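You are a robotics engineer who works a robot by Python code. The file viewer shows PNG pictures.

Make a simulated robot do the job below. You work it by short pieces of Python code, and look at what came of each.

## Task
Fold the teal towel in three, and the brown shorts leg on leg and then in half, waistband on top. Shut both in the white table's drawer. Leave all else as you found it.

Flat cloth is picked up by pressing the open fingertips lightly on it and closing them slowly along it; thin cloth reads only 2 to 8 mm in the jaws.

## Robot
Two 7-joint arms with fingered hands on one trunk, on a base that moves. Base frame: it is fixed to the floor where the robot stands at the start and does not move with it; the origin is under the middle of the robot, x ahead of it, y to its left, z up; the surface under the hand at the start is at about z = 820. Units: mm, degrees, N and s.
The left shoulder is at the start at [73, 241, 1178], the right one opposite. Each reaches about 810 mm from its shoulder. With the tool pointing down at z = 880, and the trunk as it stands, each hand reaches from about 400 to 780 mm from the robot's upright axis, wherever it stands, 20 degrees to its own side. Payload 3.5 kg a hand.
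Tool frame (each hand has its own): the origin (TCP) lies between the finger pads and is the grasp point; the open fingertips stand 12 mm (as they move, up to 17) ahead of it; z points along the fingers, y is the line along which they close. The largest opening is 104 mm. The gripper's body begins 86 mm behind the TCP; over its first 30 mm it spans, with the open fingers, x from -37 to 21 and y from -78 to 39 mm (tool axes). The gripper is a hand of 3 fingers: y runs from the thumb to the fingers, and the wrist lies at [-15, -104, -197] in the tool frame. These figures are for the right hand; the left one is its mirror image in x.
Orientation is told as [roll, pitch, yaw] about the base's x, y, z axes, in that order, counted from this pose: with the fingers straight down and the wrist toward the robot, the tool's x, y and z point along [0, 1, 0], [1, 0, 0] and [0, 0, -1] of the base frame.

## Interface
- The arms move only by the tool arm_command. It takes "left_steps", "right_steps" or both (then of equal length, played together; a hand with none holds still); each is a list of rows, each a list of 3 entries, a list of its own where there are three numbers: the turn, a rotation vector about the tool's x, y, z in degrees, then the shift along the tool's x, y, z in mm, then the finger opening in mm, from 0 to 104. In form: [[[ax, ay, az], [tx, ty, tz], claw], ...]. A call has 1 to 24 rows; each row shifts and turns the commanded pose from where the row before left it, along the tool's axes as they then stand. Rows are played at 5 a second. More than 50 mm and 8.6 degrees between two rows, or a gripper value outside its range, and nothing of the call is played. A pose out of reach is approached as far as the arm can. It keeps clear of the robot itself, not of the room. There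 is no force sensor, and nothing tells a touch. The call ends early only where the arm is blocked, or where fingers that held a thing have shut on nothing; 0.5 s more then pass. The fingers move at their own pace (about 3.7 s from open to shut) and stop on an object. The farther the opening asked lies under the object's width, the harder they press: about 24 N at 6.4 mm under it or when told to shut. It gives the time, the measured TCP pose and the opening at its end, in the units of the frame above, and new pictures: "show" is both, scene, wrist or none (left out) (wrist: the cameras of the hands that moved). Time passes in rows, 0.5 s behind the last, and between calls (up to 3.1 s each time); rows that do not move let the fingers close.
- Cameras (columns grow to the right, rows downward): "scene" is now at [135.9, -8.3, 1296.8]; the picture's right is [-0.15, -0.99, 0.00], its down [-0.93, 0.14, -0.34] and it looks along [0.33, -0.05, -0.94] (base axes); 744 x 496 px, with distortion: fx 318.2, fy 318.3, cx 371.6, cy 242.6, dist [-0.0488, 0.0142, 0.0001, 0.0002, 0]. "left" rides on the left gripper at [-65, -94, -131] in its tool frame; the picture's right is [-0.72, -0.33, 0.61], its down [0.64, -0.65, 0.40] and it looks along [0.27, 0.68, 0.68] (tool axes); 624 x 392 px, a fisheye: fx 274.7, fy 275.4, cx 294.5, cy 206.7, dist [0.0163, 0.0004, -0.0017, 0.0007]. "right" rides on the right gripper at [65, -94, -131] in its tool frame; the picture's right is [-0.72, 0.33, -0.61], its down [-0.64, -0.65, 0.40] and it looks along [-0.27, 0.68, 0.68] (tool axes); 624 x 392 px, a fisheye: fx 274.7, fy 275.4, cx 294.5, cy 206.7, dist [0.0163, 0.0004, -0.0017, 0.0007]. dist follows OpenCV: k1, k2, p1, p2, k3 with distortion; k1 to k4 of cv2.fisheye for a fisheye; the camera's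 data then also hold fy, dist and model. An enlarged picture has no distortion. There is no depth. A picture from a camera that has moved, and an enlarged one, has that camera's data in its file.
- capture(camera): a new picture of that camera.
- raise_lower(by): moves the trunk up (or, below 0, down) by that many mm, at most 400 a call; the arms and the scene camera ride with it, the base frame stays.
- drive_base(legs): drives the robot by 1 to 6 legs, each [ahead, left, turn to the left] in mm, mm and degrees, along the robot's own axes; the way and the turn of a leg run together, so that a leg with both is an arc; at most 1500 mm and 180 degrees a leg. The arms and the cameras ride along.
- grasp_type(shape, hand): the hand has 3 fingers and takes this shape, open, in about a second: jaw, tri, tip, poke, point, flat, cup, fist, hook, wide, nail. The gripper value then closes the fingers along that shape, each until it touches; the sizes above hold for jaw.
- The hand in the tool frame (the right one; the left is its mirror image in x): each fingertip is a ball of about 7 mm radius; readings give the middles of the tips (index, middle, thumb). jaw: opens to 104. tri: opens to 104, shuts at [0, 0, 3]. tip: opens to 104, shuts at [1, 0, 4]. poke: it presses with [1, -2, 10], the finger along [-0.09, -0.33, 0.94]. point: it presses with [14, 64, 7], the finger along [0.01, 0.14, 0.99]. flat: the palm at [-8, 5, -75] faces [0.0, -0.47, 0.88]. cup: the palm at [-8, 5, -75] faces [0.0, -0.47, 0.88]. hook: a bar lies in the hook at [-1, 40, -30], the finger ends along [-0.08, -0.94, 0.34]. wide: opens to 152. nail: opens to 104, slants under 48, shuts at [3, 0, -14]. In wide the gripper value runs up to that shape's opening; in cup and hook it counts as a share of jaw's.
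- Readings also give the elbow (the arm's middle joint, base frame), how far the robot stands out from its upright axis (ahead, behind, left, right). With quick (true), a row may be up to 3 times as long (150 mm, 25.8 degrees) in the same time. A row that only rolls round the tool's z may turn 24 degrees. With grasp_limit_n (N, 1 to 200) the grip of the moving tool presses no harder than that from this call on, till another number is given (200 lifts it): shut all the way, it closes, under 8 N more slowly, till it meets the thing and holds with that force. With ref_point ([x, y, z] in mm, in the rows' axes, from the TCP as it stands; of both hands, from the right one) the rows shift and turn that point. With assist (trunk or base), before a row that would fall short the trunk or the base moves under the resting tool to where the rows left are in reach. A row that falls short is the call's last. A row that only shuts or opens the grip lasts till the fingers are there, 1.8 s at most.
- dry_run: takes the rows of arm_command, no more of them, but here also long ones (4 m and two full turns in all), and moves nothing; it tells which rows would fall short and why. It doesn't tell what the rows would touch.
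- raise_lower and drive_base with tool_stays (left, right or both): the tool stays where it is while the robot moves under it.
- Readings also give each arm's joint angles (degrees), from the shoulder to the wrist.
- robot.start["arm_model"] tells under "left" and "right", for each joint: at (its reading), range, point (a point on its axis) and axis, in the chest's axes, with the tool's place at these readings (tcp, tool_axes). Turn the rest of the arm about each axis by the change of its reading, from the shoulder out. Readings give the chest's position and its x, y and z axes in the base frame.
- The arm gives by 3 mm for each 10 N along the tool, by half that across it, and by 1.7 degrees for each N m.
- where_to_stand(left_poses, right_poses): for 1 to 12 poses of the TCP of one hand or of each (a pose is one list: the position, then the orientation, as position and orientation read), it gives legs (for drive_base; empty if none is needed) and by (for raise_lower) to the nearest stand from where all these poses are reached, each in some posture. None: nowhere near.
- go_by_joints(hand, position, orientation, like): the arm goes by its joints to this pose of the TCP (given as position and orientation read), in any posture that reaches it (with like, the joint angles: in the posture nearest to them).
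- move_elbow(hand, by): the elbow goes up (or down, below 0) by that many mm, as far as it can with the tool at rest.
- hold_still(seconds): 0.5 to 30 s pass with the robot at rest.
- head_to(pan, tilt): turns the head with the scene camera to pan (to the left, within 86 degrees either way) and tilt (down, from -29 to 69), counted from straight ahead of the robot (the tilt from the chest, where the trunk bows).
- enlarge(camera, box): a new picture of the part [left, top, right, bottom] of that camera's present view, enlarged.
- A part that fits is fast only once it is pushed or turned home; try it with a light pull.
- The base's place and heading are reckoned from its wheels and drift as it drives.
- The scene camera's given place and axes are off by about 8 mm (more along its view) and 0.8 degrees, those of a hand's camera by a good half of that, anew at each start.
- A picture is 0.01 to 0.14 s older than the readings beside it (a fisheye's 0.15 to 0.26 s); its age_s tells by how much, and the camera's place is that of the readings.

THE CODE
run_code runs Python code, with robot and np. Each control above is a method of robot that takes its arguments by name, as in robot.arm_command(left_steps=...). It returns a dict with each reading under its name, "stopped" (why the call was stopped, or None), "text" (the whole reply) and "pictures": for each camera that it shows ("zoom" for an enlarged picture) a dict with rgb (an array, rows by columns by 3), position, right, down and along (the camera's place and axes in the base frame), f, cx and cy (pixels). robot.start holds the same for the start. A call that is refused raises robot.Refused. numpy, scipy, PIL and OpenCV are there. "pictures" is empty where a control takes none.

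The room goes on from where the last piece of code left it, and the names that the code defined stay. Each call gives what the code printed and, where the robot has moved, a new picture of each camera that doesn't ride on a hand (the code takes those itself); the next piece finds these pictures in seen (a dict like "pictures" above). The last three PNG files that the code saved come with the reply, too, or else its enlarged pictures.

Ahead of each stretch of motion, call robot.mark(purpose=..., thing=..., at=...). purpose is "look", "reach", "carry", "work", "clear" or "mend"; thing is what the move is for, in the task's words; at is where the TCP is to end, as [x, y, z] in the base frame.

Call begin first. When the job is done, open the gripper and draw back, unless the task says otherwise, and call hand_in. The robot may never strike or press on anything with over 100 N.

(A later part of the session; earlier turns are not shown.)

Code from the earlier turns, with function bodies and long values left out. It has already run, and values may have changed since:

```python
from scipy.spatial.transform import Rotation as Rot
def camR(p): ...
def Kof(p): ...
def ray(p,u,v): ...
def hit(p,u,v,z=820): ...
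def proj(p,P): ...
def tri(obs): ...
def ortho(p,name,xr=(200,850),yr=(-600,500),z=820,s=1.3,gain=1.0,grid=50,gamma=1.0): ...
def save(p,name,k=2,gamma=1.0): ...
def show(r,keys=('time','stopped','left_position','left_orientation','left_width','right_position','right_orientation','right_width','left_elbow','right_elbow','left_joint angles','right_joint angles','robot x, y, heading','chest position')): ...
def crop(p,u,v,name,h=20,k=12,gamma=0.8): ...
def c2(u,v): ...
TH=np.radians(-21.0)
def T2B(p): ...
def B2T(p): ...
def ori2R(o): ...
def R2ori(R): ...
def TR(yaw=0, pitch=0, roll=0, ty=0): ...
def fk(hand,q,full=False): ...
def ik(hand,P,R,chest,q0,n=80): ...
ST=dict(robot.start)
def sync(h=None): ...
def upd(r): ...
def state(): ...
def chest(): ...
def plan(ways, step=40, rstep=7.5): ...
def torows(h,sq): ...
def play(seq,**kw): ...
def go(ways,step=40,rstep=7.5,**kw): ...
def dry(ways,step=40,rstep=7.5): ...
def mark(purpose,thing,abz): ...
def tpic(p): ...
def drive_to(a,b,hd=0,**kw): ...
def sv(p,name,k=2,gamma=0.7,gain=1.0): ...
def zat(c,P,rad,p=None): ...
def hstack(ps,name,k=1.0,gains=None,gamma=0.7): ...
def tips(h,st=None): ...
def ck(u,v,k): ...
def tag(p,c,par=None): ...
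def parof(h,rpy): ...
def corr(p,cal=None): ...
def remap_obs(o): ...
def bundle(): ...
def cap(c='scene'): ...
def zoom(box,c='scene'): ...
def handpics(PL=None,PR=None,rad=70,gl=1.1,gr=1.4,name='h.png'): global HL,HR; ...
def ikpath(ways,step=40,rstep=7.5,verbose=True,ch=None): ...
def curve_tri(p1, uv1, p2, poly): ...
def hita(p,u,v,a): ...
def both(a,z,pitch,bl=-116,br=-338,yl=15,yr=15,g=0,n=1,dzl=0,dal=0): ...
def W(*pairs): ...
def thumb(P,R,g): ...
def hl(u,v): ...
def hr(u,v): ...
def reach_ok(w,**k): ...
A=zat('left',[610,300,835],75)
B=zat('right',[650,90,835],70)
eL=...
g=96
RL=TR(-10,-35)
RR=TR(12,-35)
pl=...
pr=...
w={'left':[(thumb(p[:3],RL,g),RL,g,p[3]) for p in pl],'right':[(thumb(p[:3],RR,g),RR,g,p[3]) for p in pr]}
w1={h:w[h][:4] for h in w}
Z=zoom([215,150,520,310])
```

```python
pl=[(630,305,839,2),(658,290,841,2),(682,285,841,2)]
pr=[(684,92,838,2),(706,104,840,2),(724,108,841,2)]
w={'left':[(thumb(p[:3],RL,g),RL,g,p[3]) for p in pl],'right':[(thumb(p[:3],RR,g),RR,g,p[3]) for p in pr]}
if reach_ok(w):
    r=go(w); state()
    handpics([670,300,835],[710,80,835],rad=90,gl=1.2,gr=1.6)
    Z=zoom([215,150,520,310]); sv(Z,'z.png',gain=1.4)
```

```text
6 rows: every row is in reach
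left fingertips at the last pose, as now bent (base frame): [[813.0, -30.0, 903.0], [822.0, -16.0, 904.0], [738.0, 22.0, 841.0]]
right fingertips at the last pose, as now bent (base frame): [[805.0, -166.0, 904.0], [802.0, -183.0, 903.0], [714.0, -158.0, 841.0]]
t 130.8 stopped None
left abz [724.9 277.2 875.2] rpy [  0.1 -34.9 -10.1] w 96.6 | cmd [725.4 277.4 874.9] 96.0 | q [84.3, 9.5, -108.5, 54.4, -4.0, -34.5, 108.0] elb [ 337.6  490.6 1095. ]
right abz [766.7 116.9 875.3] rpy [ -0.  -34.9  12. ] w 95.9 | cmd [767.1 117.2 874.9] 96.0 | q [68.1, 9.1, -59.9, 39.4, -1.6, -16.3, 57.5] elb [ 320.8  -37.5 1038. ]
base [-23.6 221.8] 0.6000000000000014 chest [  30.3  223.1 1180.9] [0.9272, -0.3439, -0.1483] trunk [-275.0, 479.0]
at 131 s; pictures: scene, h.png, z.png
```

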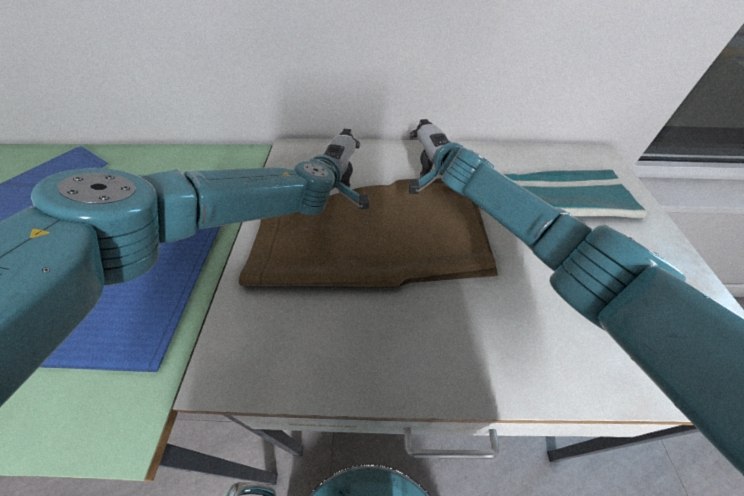

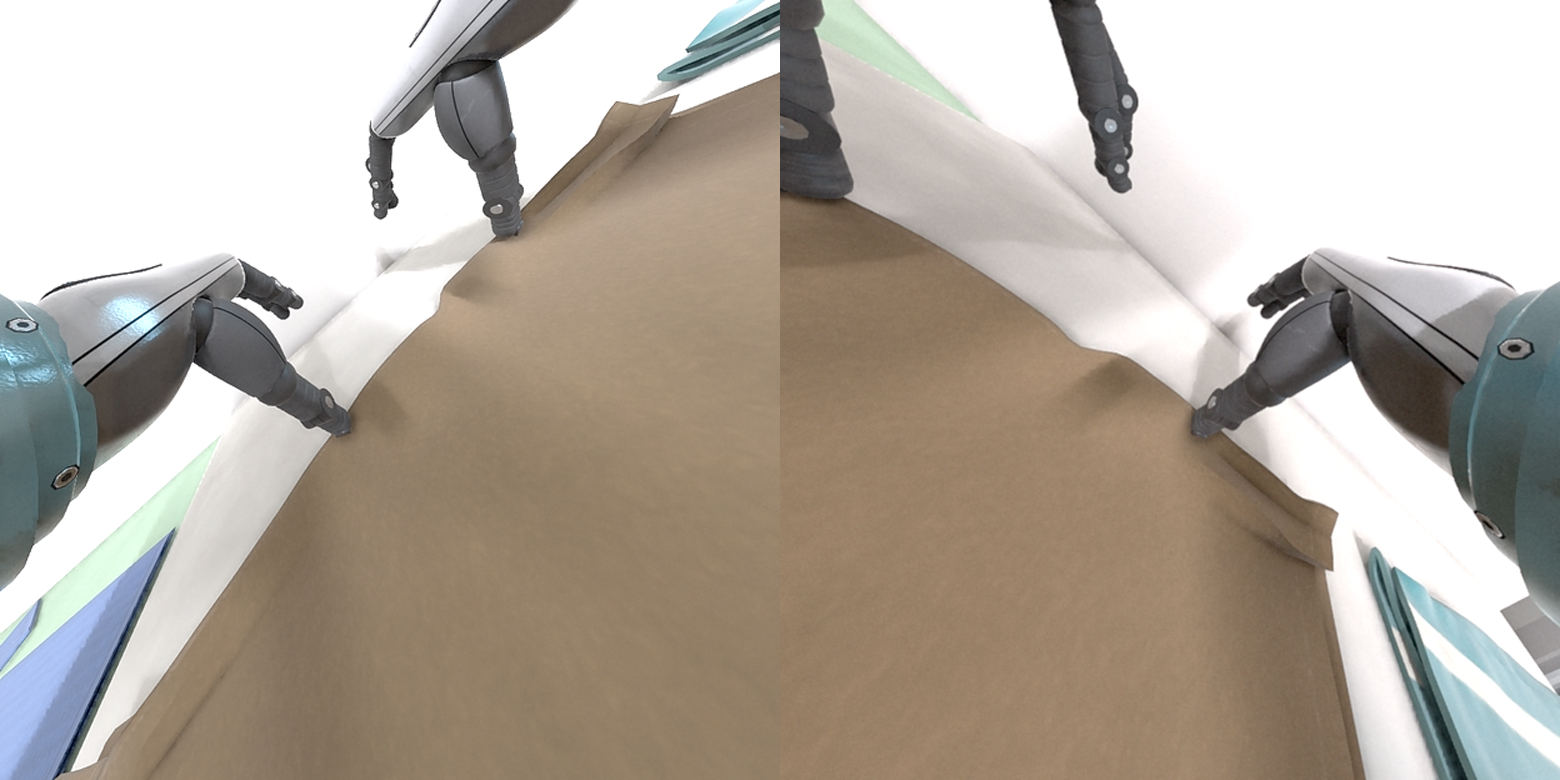

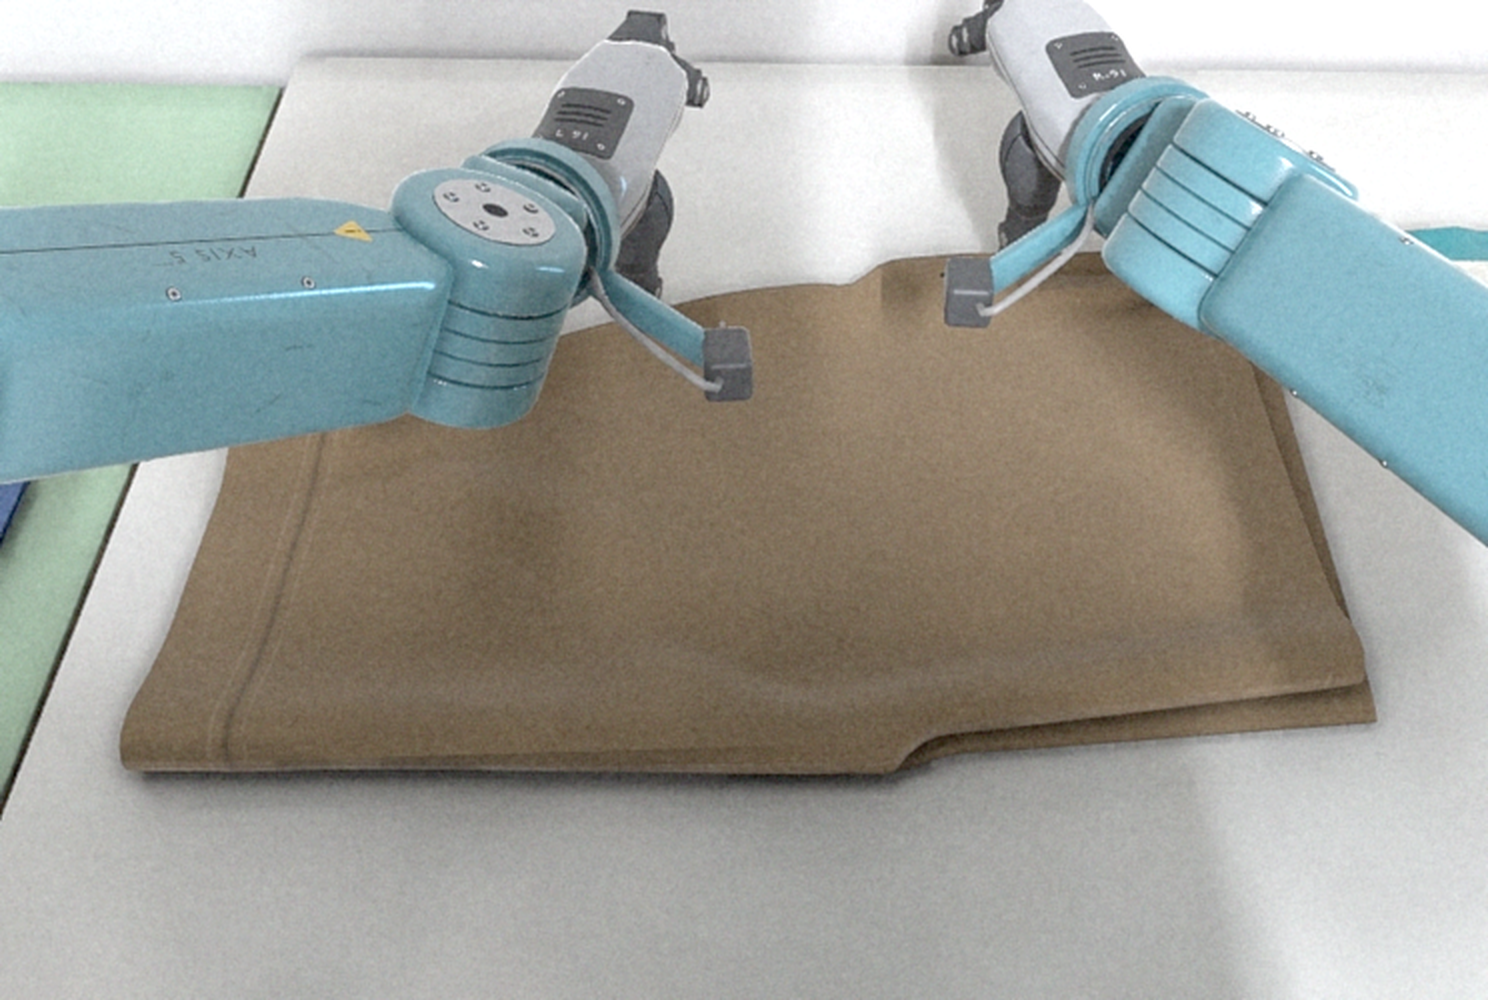

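```python
pr=[(700,85,850,2),(678,22,840,3),(684,16,837,1),(730,12,840,4),(730,12,875,2)]
wl=[([715,290,915],None,70,2),([640,340,940],TR(-5,-20),60,3),([620,350,945],None,60,1),([540,400,950],TR(0,-8),60,4),([520,410,950],None,60,2)]
w={'left':wl,'right':[(thumb(p[:3],RR,g),RR,g,p[3]) for p in pr]}
if reach_ok(w):
    r=go(w); state()
    handpics([600,300,835],[710,40,835],rad=120,gl=1.2,gr=1.6)
    Z=zoom([215,150,520,310]); ortho(Z,'o.png',xr=(380,820),yr=(-80,540),z=829,s=2.2,gamma=0.75,gain=1.3,grid=20)
```

```text
12 rows: every row is in reach
left fingertips at the last pose, as now bent (base frame): [[680.0, 172.0, 954.0], [687.0, 187.0, 954.0], [580.0, 216.0, 940.0]]
right fingertips at the last pose, as now bent (base frame): [[776.0, -258.0, 938.0], [773.0, -275.0, 937.0], [685.0, -250.0, 875.0]]
t 133.7 stopped None
left abz [519.3 410.1 950.3] rpy [ 0.2 -8.1 -0.1] w 61.2 | cmd [520. 410. 950.] 60.0 | q [113.3, 45.2, -117.1, 118.7, 42.7, -62.6, 90.4] elb [ 271.7  662.4 1222. ]
right abz [772.9  21.  909.3] rpy [ -0.  -34.9  12. ] w 95.9 | cmd [773.1  21.2 908.9] 96.0 | q [75.5, 24.6, -75.0, 47.6, 18.8, -12.9, 55.0] elb [ 320.1 -113.9 1071. ]
base [-23.5 221.8] 0.6999999999999993 chest [  30.9  223.1 1179.6] [0.9271, -0.3438, -0.1495] trunk [-275.0, 479.0]
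at 134 s; pictures: scene, h.png, o.png
```

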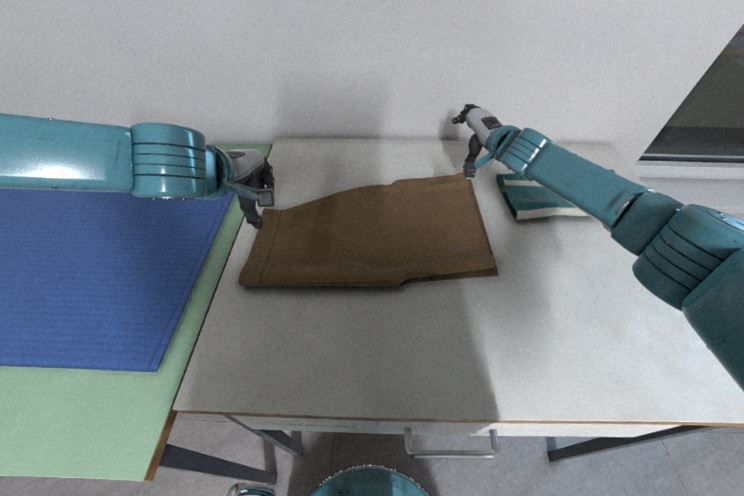

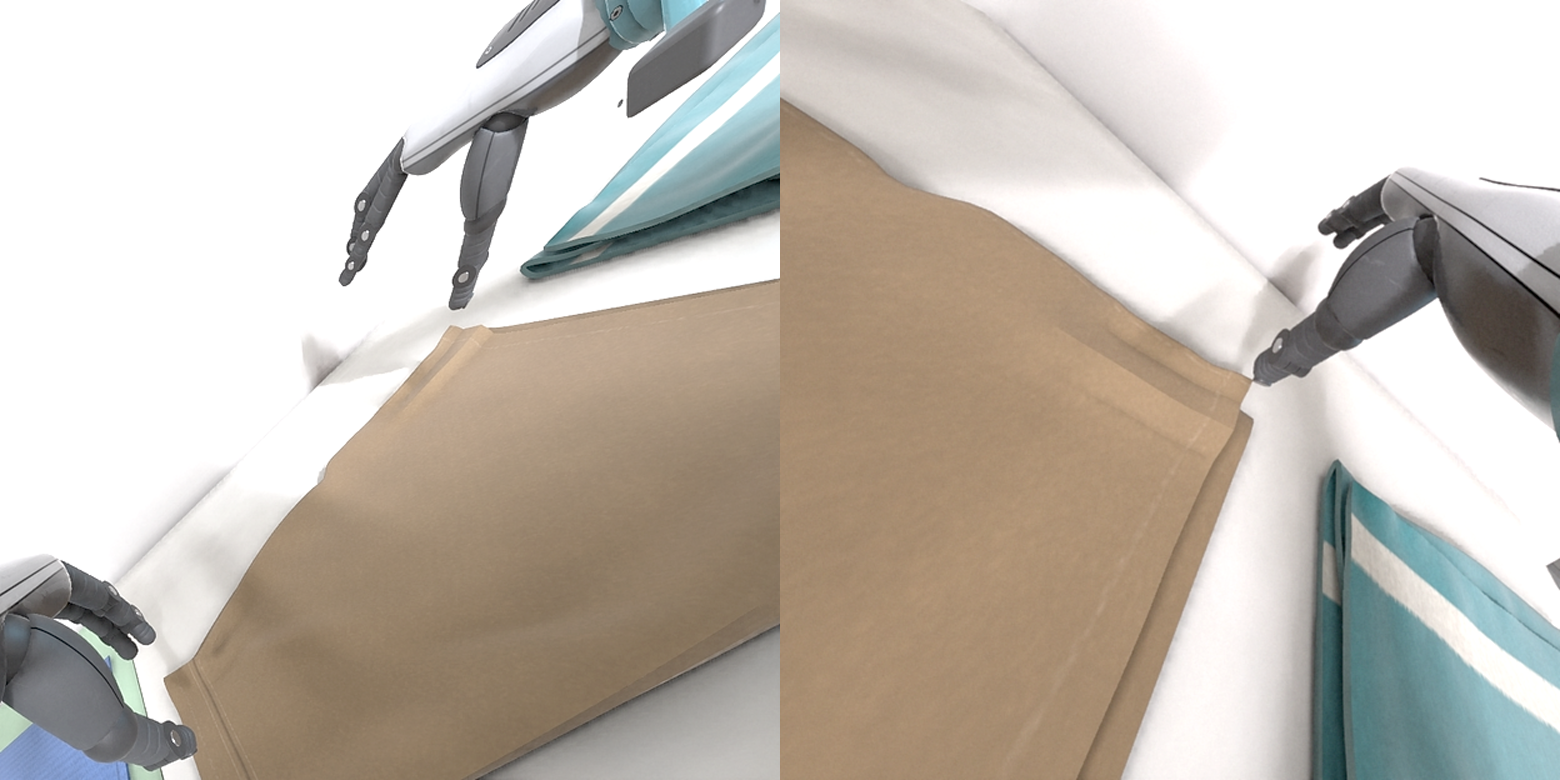

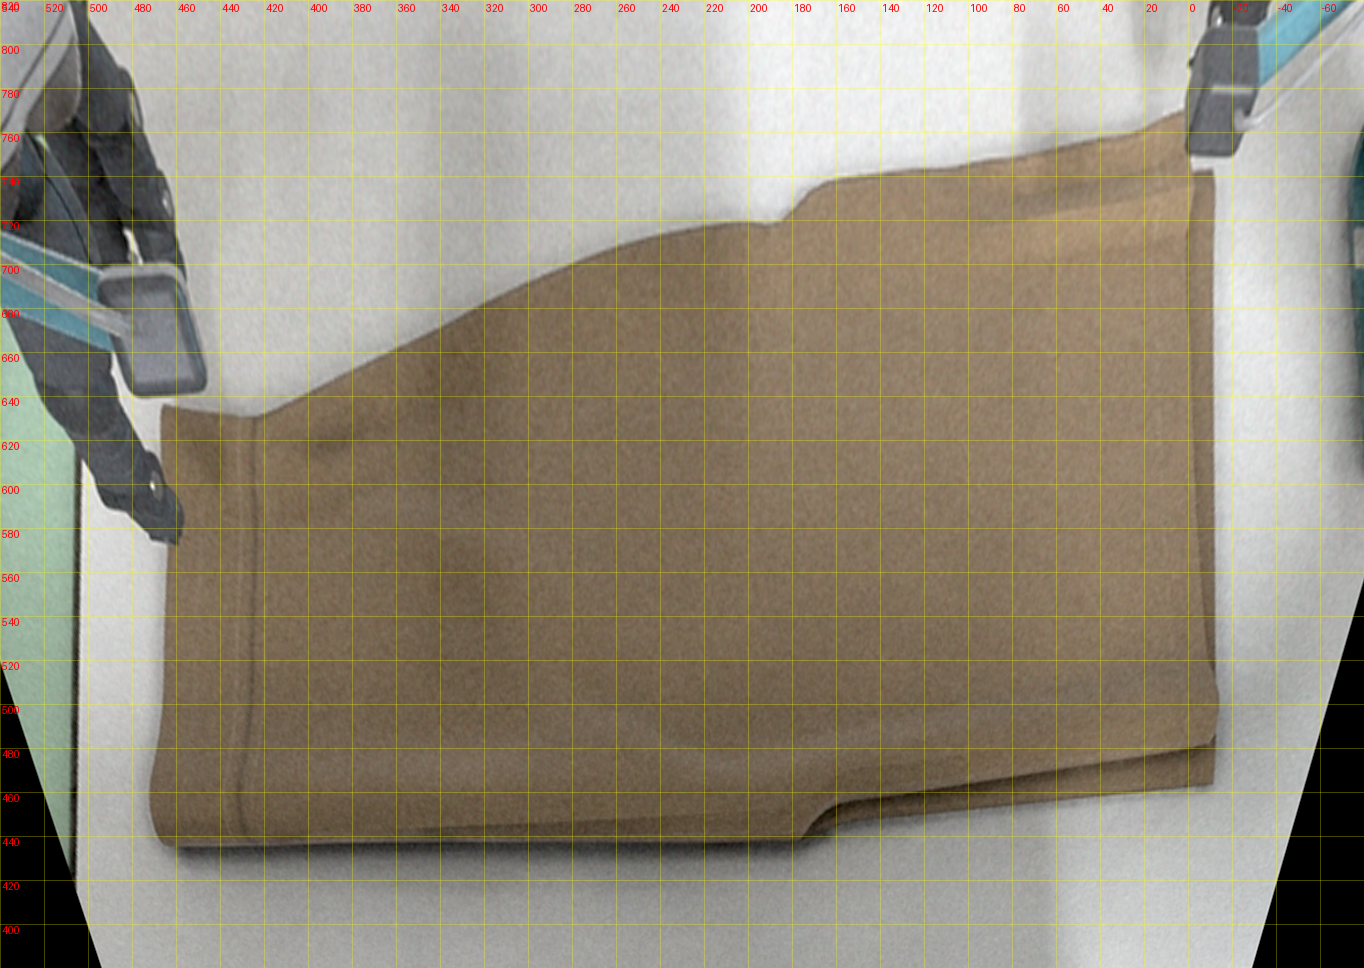

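```python
def chest_at(a,b,hd):
    Rz=Rot.from_euler('z',np.radians(hd)+TH).as_matrix()
    ax=np.array([[0.9889,0,-0.1486],[0,1,0],[0.1486,0,0.9889]])
    return T2B([a,b,0])+Rz@np.array([54,0,1180.5]), ax@Rz.T
def ikbest(h,P,R,ch):
    best=None
    for q0 in ([95,25,-110,90,45,-60,85],[70,30,-65,90,35,-70,50],[100,10,-110,60,90,-70,60],[80,40,-80,80,80,-40,0],[100,0,-130,70,60,-90,140]):
        q,e,el=ik(h,T2B(P),R,ch,q0)
        if best is None or e<best[1]-0.3: best=(q,e,B2T(el))
        if e<0.5: break
    return best
for hd in (15,25,35):
  for b in (100,160,220):
    ch=chest_at(-22,b,hd); out=[]
    for lean in (0,12):
        L=ikbest('left',[462,226,833],TR(90,0,0,ty=-lean),ch); R_=ikbest('right',[682,226,833],TR(90,0,0,ty=-lean),ch)
        out.append(f'lean{lean}: L e{L[1]:.0f} q4 {L[0][3]:.0f} q6 {L[0][5]:.0f} | R e{R_[1]:.0f} q4 {R_[0][3]:.0f}')
    print(hd,b,'   '.join(out))
```

```text
15 100 lean0: L e0 q4 58 q6 -110 | R e53 q4 20   lean12: L e0 q4 72 q6 -112 | R e24 q4 19
15 160 lean0: L e9 q4 50 q6 -112 | R e35 q4 24   lean12: L e0 q4 59 q6 -111 | R e7 q4 19
15 220 lean0: L e46 q4 55 q6 -113 | R e23 q4 25   lean12: L e30 q4 59 q6 -110 | R e0 q4 30
25 100 lean0: L e22 q4 51 q6 -107 | R e20 q4 24   lean12: L e1 q4 57 q6 -108 | R e0 q4 36
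25 160 lean0: L e54 q4 57 q6 -108 | R e5 q4 16   lean12: L e37 q4 62 q6 -109 | R e0 q4 50
25 220 lean0: L e84 q4 63 q6 -105 | R e0 q4 28   lean12: L e93 q4 64 q6 -113 | R e0 q4 57
35 100 lean0: L e74 q4 58 q6 -105 | R e0 q4 36   lean12: L e51 q4 62 q6 -104 | R e0 q4 60
35 160 lean0: L e106 q4 63 q6 -106 | R e0 q4 48   lean12: L e75 q4 71 q6 -106 | R e0 q4 67
35 220 lean0: L e130 q4 71 q6 -107 | R e0 q4 53   lean12: L e117 q4 74 q6 -106 | R e0 q4 71
at 134 s; pictures: none, as the robot has not moved
```

```python
def basepose():
    b=ST['robot x, y, heading']; p=B2T([b[0],b[1],0]); return p[0],p[1],b[2]-np.degrees(TH)
def rebase(P,R,frm,to):
    # pose wanted with the base at `frm`, expressed for the base at `to`
    Rz=Rot.from_euler('z',to[2]-frm[2],degrees=True).as_matrix()
    P2=Rz@(np.array(P,float)-[frm[0],frm[1],0])+[to[0],to[1],0]
    return P2,Rz@R
goal=(-20,138,20); now=basepose()
RLp=TR(87,-3.2,0,ty=-10); RRp=TR(87,-2.7,0,ty=-12)
ch=chest_at(*goal)
for z in (831,920,1090):
    print(z,ikbest('left',[465,226,z],RLp,ch),ikbest('right',[672,226,z],RRp,ch))
pL=rebase([465,226,915],RLp,goal,now); pR=rebase([672,226,915],RRp,goal,now)
w={'left':[(*pL,60)],'right':[(*pR,60)]}
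ikpath(w); dry(w)
```

```text
831 (array([  72. ,  -21. ,  -90. ,   57.2,   33. , -111.6,  144.5]), np.float64(6.282620849591312), array([ 241.3,  345.5, 1056.3])) (array([ 84.9,  21.5, -97. ,  43.5, 120.6, -39.5, -66.3]), np.float64(0.03905765890813866), array([ 425.3,  -45.3, 1105.4]))
920 (array([  92.5,  -21. ,  -98.1,   63.6,   60. , -113. ,  151.3]), np.float64(2.3412459507655634), array([ 266.4,  354.9, 1145. ])) (array([ 95.7,  26.6, -99.5,  54.4, 117.8, -43.7, -55. ]), np.float64(0.021203052843800356), array([ 433.9,  -69.5, 1158.6]))
1090 (array([ 123. ,  -21. ,  -99.4,   62.6,   88.2, -113. ,  145.2]), np.float64(3.7286763503841156), array([ 247.1,  348. , 1285.7])) (array([110.8,  25.4, -93.3,  51.3, 116.8, -61.7, -48.2]), np.float64(0.2197893463500573), array([ 428.7,  -64.7, 1236.4]))
left worst 2.6 q [  91.8  -21.   -97.9   63.5   59.1 -113.   151.3] elbow [ 318.5  332.2 1140.3]
right worst 0.2 q [ 112.2   16.5 -145.    54.3   -1.4   32.5   96.7] elbow [ 345.3  -83.9 1222.7]
10 rows: every row is in reach
left fingertips at the last pose, as now bent (base frame): [[514.0, -9.0, 915.0], [502.0, 3.0, 912.0], [458.0, -59.0, 910.0]]
right fingertips at the last pose, as now bent (base frame): [[676.0, -121.0, 913.0], [687.0, -133.0, 916.0], [604.0, -205.0, 910.0]]
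at 134 s; pictures: scene
```

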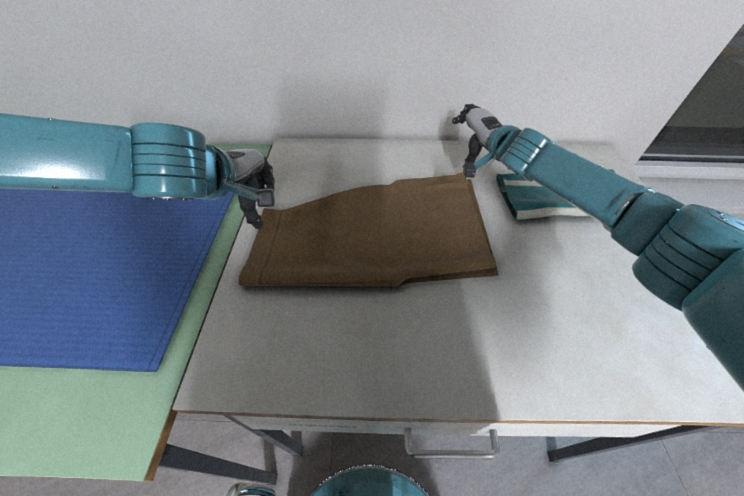

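```python
goal=(-18,120,19)
RLp=TR(81,-3.2,0,ty=-10); RRp=TR(86,-2.7,0,ty=-13)
def rb(P,R): return rebase(P,R,goal,now)
w={'left':[(*rb([465,226,915],RLp),60),(*rb([465,226,828],RLp),60),(*rb([465,226,1090],TR(70,0,0,ty=-5)),0)],
   'right':[(*rb([670,226,915],RRp),60),(*rb([670,226,828],RRp),60),(*rb([670,226,1090],TR(75,0,0,ty=-10)),0)]}
ikpath(w); dry(w)
ch=chest_at(*goal); print(ikbest('left',[465,226,831],RLp,ch),ikbest('right',[670,226,831],RRp,ch))
```

```text
left worst 0.0 q [ 118.2  -10.6  -91.4   74.5   79.3 -112.9  131.2] elbow [ 323.6  383.2 1273.4]
right worst 0.2 q [ 129.9   10.  -144.8   50.5  -14.9   46.   130.4] elbow [ 322.3  -50.1 1312.2]
19 rows: every row is in reach
left fingertips at the last pose, as now bent (base frame): [[533.0, 5.0, 1087.0], [524.0, 20.0, 1086.0], [465.0, -28.0, 1088.0]]
right fingertips at the last pose, as now bent (base frame): [[698.0, -101.0, 1086.0], [707.0, -115.0, 1089.0], [611.0, -171.0, 1088.0]]
(array([  78.4,  -15.5,  -98.7,   65.4,   43.3, -108.1,  147. ]), np.float64(0.029511562540743188), array([ 258.4,  355.2, 1075.8])) (array([ 85.2,  17.6, -98.2,  42.1, 118.8, -37.4, -63.1]), np.float64(0.2763161809167402), array([ 422.4,  -50.5, 1105.4]))
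at 134 s; pictures: scene
```

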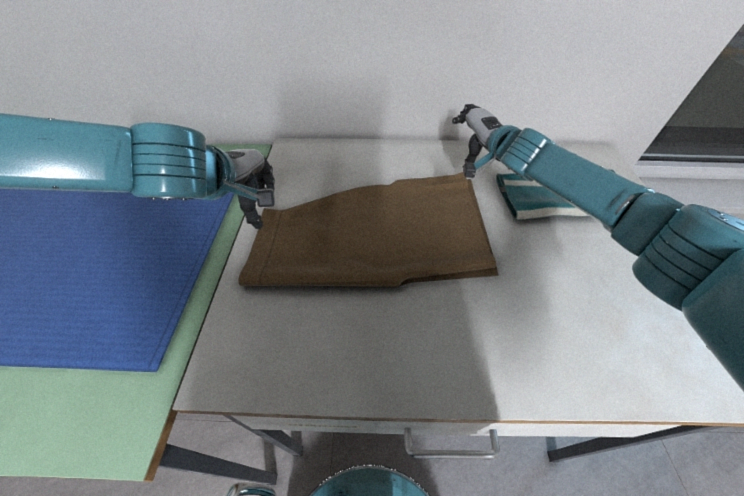

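```python
mark('reach','brown shorts',[670,226,831])
w={'left':[(*rb([465,226,915],RLp),60)],'right':[(*rb([670,226,915],RRp),60)]}
r=go(w); state()
r=drive_to(*goal); state()
S=cap(); ortho(S,'o.png',xr=(380,820),yr=(-80,540),z=829,s=2.2,gamma=0.75,gain=1.3,grid=20)
handpics([465,226,830],[680,226,830],rad=110,gl=1.2,gr=1.6)
```

```text
t 136.1 stopped None
left abz [467.7 170.7 915. ] rpy [-10.   -3.4  62.7] w 61.5 | cmd [468.3 170.8 915. ] 60.0 | q [92.1, -14.5, -98.5, 73.0, 57.6, -112.4, 149.8] elb [ 330.6  363.6 1142. ]
right abz [662.9 107.2 916.1] rpy [-13.2  -2.6  67.9] w 59.5 | cmd [662.9 106.4 915. ] 60.0 | q [111.8, 12.0, -146.2, 52.9, 0.2, 30.4, 98.2] elb [ 349.  -61. 1224.]
base [-23.5 221.8] 0.6999999999999993 chest [  30.4  223.5 1181.3] [0.9272, -0.3439, -0.1482] trunk [-275.0, 479.0]
t 137.7 stopped None
left abz [463.3 227.7 915.1] rpy [-10.   -3.4  81.1] w 61.5 | cmd [463.3 227.7 915.1] 60.0 | q [92.2, -14.4, -98.5, 73.2, 57.6, -112.3, 149.7] elb [ 272.2  368.  1143. ]
right abz [668.4 228.4 915.7] rpy [-13.1  -2.7  86.4] w 59.5 | cmd [668.4 228.4 915.7] 60.0 | q [111.8, 12.2, -146.2, 53.1, 0.3, 30.3, 98.0] elb [ 423.9  -30.1 1224. ]
base [-21.5 120.7] 19.2 chest [  31.8  138.6 1181.2] [0.9884, -0.0319, -0.1482] trunk [-275.0, 479.0]
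at 138 s; pictures: scene, o.png, h.png
```

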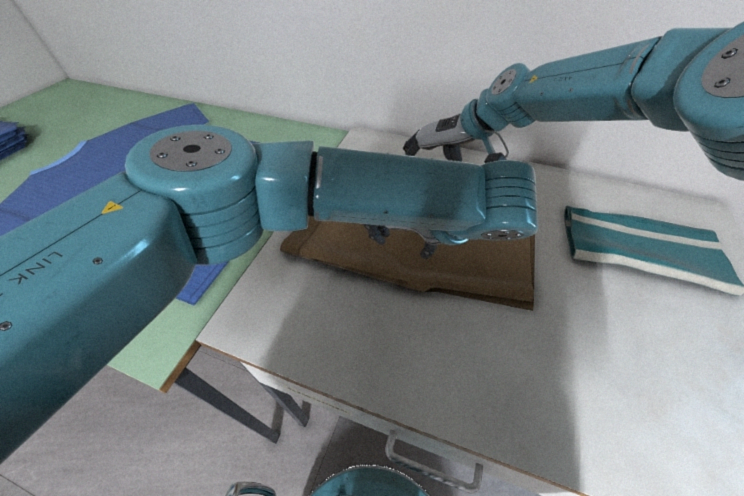

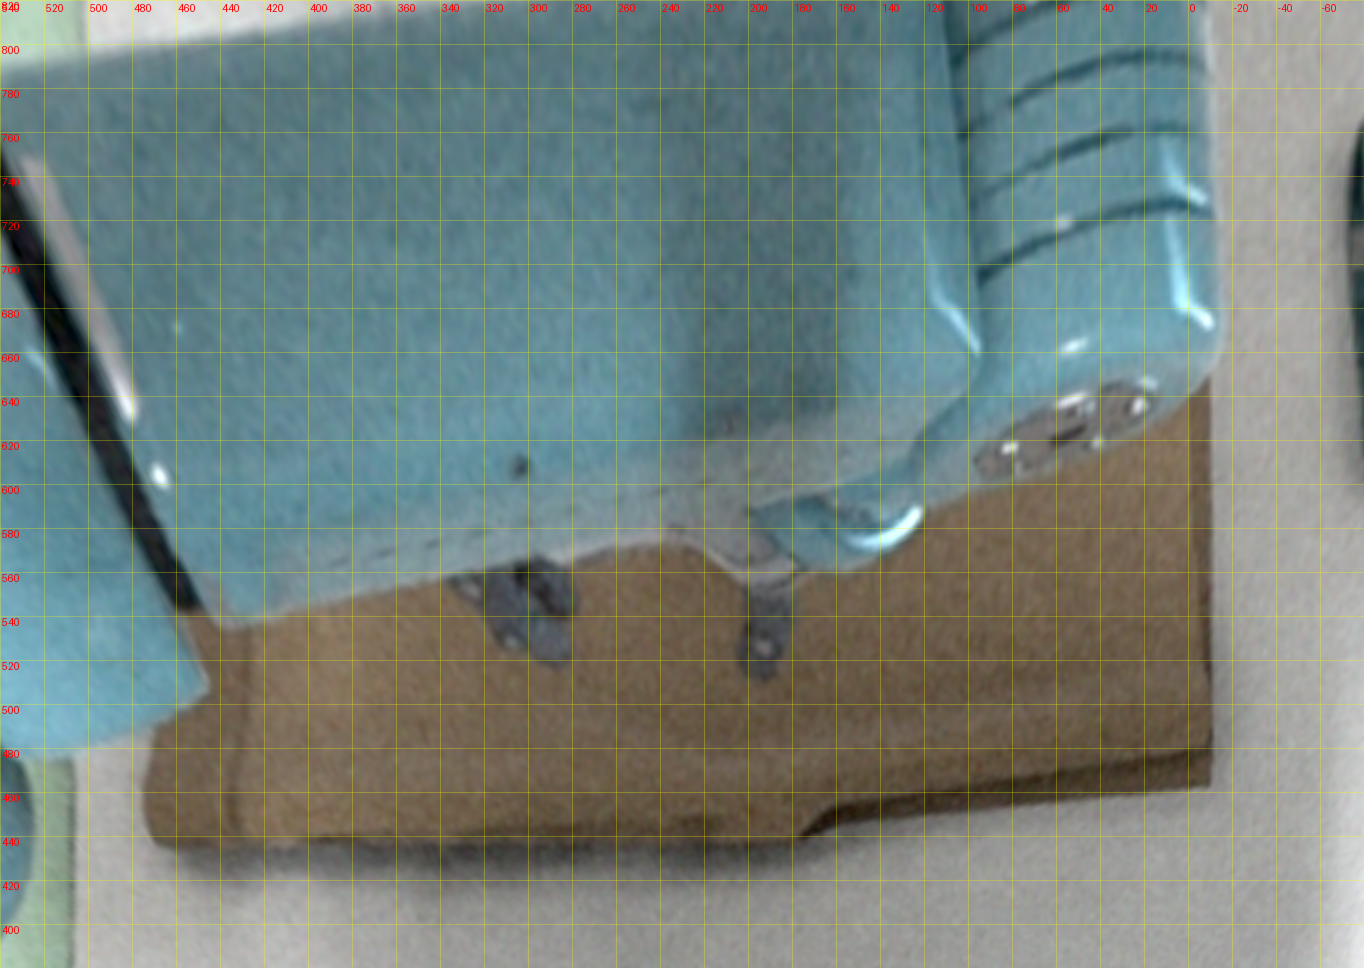

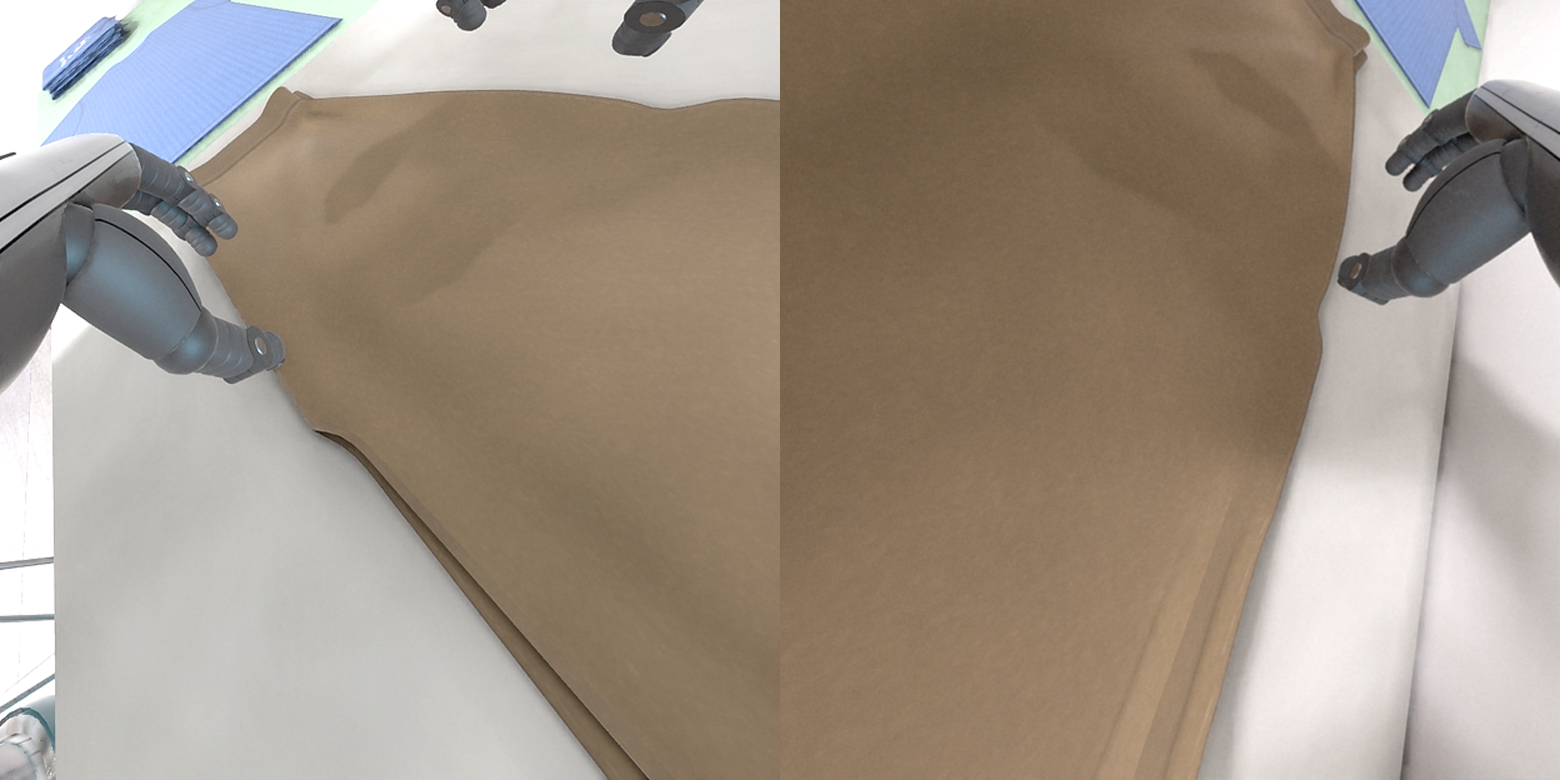

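```python
w={'left':[([466,227,850],RLp,62,3),([466,227,832],None,62,3)],'right':[([674,227,850],RRp,62,3),([674,227,831.5],None,62,3)]}
if reach_ok(w):
    r=go(w); state(); print(tips('left'),tips('right'))
    handpics(rad=70,gl=1.2,gr=1.6)
```

```text
6 rows: every row is in reach
left fingertips at the last pose, as now bent (base frame): [[541.0, 74.0, 831.0], [526.0, 82.0, 828.0], [498.0, 12.0, 827.0]]
right fingertips at the last pose, as now bent (base frame): [[721.0, 7.0, 829.0], [737.0, -1.0, 832.0], [695.0, -64.0, 827.0]]
t 139.3 stopped None
left abz [465.5 226.8 836.6] rpy [-10.2  -3.1  81.1] w 62.2 | cmd [466. 227. 832.] 62.0 | q [76.8, -15.7, -95.6, 64.8, 39.7, -109.4, 144.8] elb [ 253.5  355.4 1071. ]
right abz [673.2 227.7 835.2] rpy [-13.1  -2.6  85.8] w 60.5 | cmd [674.  227.  831.5] 62.0 | q [94.7, 12.3, -130.1, 39.0, -18.4, 31.8, 100.7] elb [ 424.   -24.7 1140. ]
base [-21.4 120.3] 19.3 chest [  30.1  138.5 1181.2] [0.9887, -0.0315, -0.1468] trunk [-275.0, 479.0]
[[478.3 263.3 836.2]
 [461.8 265.6 832.7]
 [460.3 189.5 831.2]] [[671.3 266.4 832.7]
 [687.5 264.8 835.2]
 [672.  189.3 831.1]]
at 139 s; pictures: scene, h.png
```

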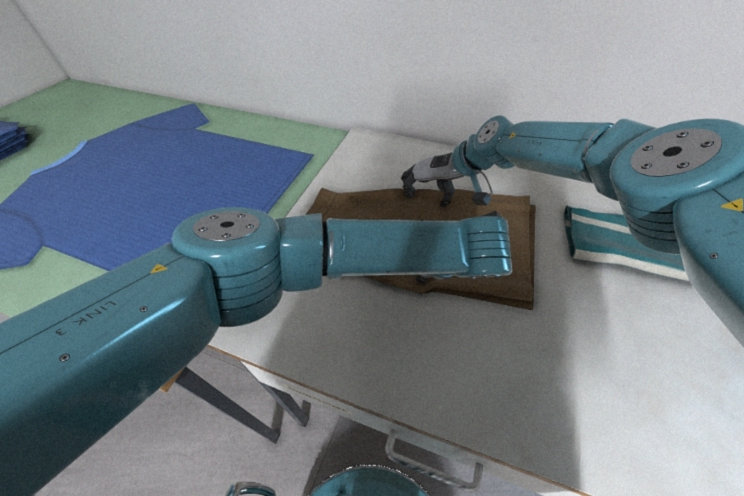

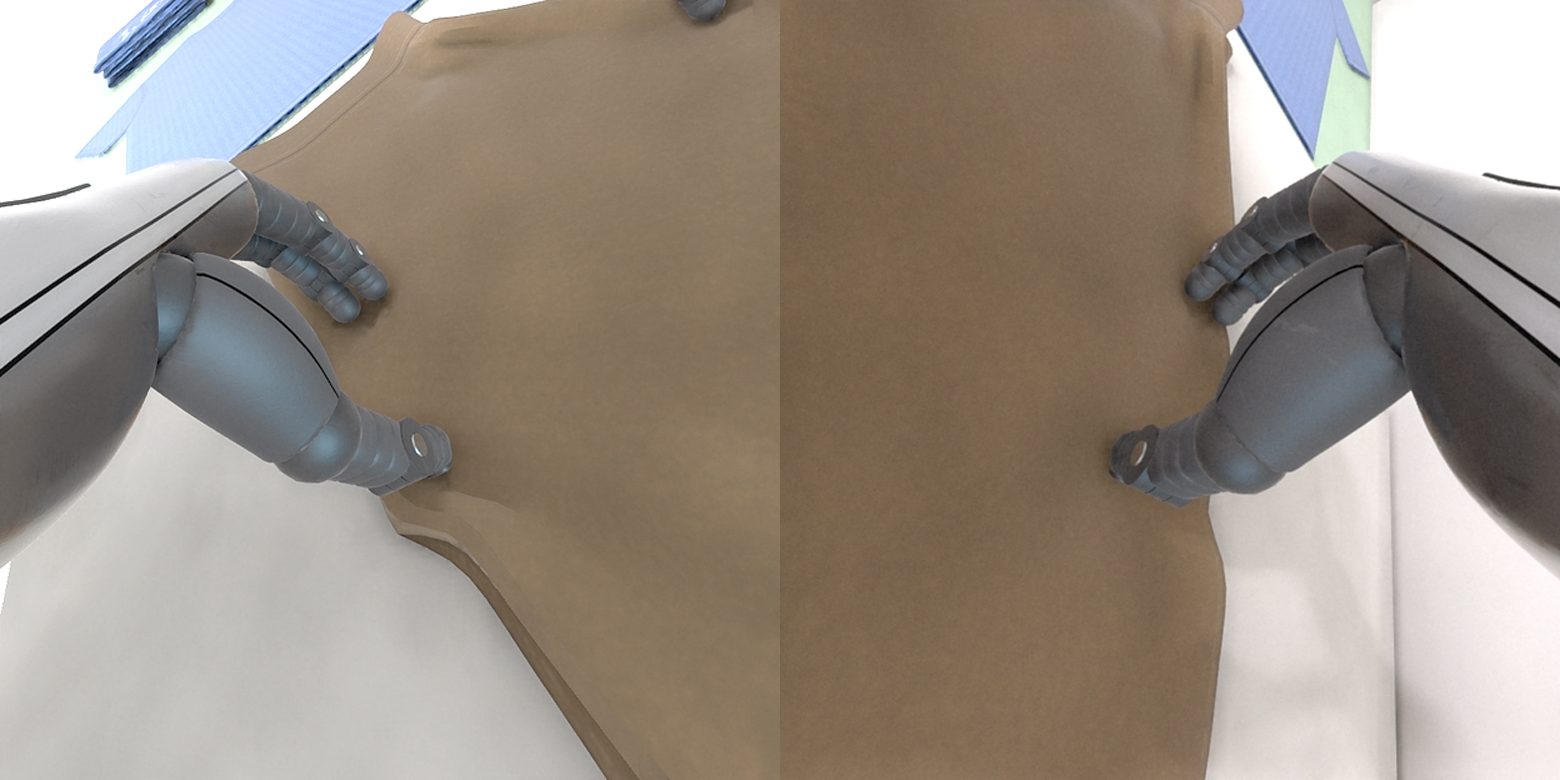

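```python
RLq=TR(81,-2.4,0,ty=-10); RRq=TR(86,-1.9,0,ty=-13)
w={'left':[([466,227,832.5],RLq,62,1),([466,227,832],None,0,15),(None,None,0,3)],'right':[([674,227,831.5],RRq,62,1),([674,227,831],None,0,15),(None,None,0,3)]}
r=go(w); state(); print(ST['left_fingertips'],ST['right_fingertips'])
handpics(rad=70,gl=1.2,gr=1.6)
```

```text
t 145.9 stopped None
left abz [466.8 227.9 835.9] rpy [-10.3  -2.8  81.1] w 7.8 | cmd [466. 227. 832.] 0.0 | q [76.8, -15.3, -95.4, 65.2, 39.7, -109.2, 144.8] elb [ 254.   356.7 1070. ]
right abz [673.5 228.2 835.1] rpy [-13.1  -2.2  86.1] w 11.6 | cmd [674. 227. 831.] 0.0 | q [94.8, 12.0, -130.3, 38.7, -18.5, 32.2, 100.8] elb [ 424.6  -23.4 1140. ]
base [-21.3 120.3] 19.3 chest [  30.8  138.5 1180.9] [0.9885, -0.0315, -0.1476] trunk [-275.0, 479.0]
[[-4.1, 9.2, 3.0], [10.7, 11.3, 3.1], [-2.7, -6.8, 0.9]] [[6.5, 11.0, 2.8], [-11.5, 12.2, 3.8], [1.3, -9.1, 0.9]]
at 146 s; pictures: scene, h.png
```

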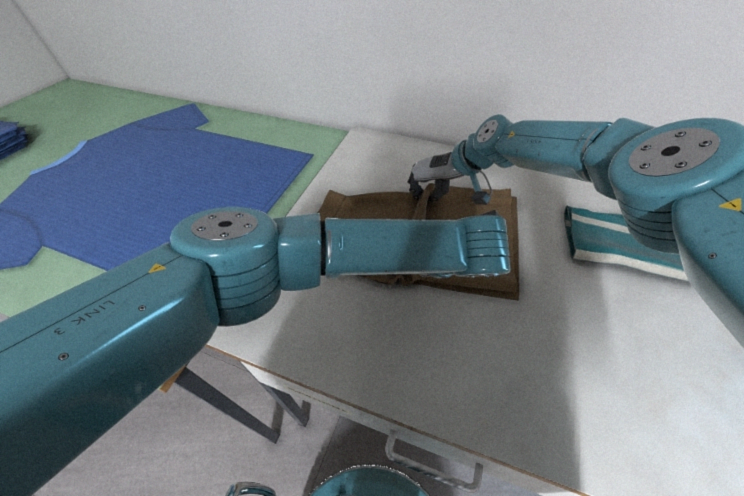

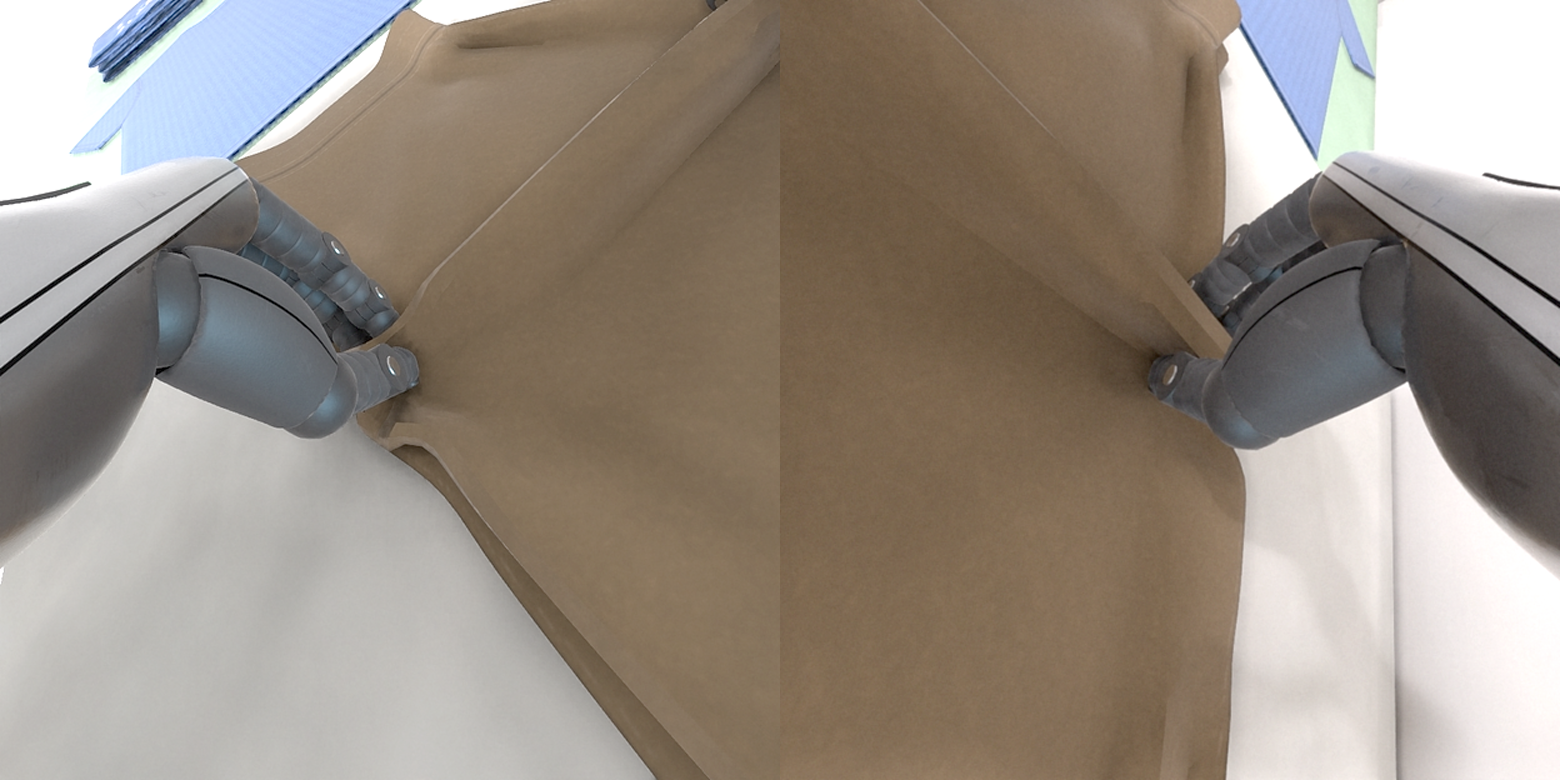

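```python
mark('work','brown shorts',[672,227,1100])
w={'left':[([466,227,850],None,0,2),([466,227,950],TR(77,-1,0,ty=-8),0,5)],'right':[([674,227,849],None,0,2),([673,227,950],TR(82,-1,0,ty=-12),0,5)]}
if reach_ok(w):
    r=go(w); state(); print(ST['left_fingertips'],ST['right_fingertips'])
    handpics([466,227,900],[680,227,900],rad=120,gl=1.2,gr=1.6)
    Z=zoom([300,130,540,330]); sv(Z,'z.png',gain=1.5)
```

```text
7 rows: every row is in reach
left fingertips at the last pose, as now bent (base frame): [[523.0, 50.0, 948.0], [514.0, 60.0, 947.0], [514.0, 39.0, 950.0]]
right fingertips at the last pose, as now bent (base frame): [[710.0, -16.0, 947.0], [725.0, -24.0, 950.0], [704.0, -36.0, 950.0]]
t 147.9 stopped None
left abz [466.8 227.2 950.5] rpy [-8.1 -1.1 77. ] w 7.1 | cmd [466. 227. 950.] 0.0 | q [93.4, -12.2, -91.6, 75.5, 56.2, -114.9, 142.1] elb [ 272.9  380.1 1153. ]
right abz [672.4 227.3 950.4] rpy [-12.1  -0.9  82.2] w 9.5 | cmd [673. 227. 950.] 0.0 | q [110.2, 17.5, -127.7, 53.4, -36.2, 35.5, 125.3] elb [ 427.7  -51.1 1222. ]
base [-21.4 120.3] 19.3 chest [  31.5  138.5 1181.9] [0.9885, -0.0315, -0.1476] trunk [-275.0, 479.0]
[[-0.9, 7.9, 2.7], [11.6, 9.1, 3.8], [0.1, -6.5, 1.3]] [[5.2, 10.8, 3.4], [-11.8, 11.4, 3.8], [1.3, -9.1, 0.9]]
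at 148 s; pictures: scene, h.png, z.png
```

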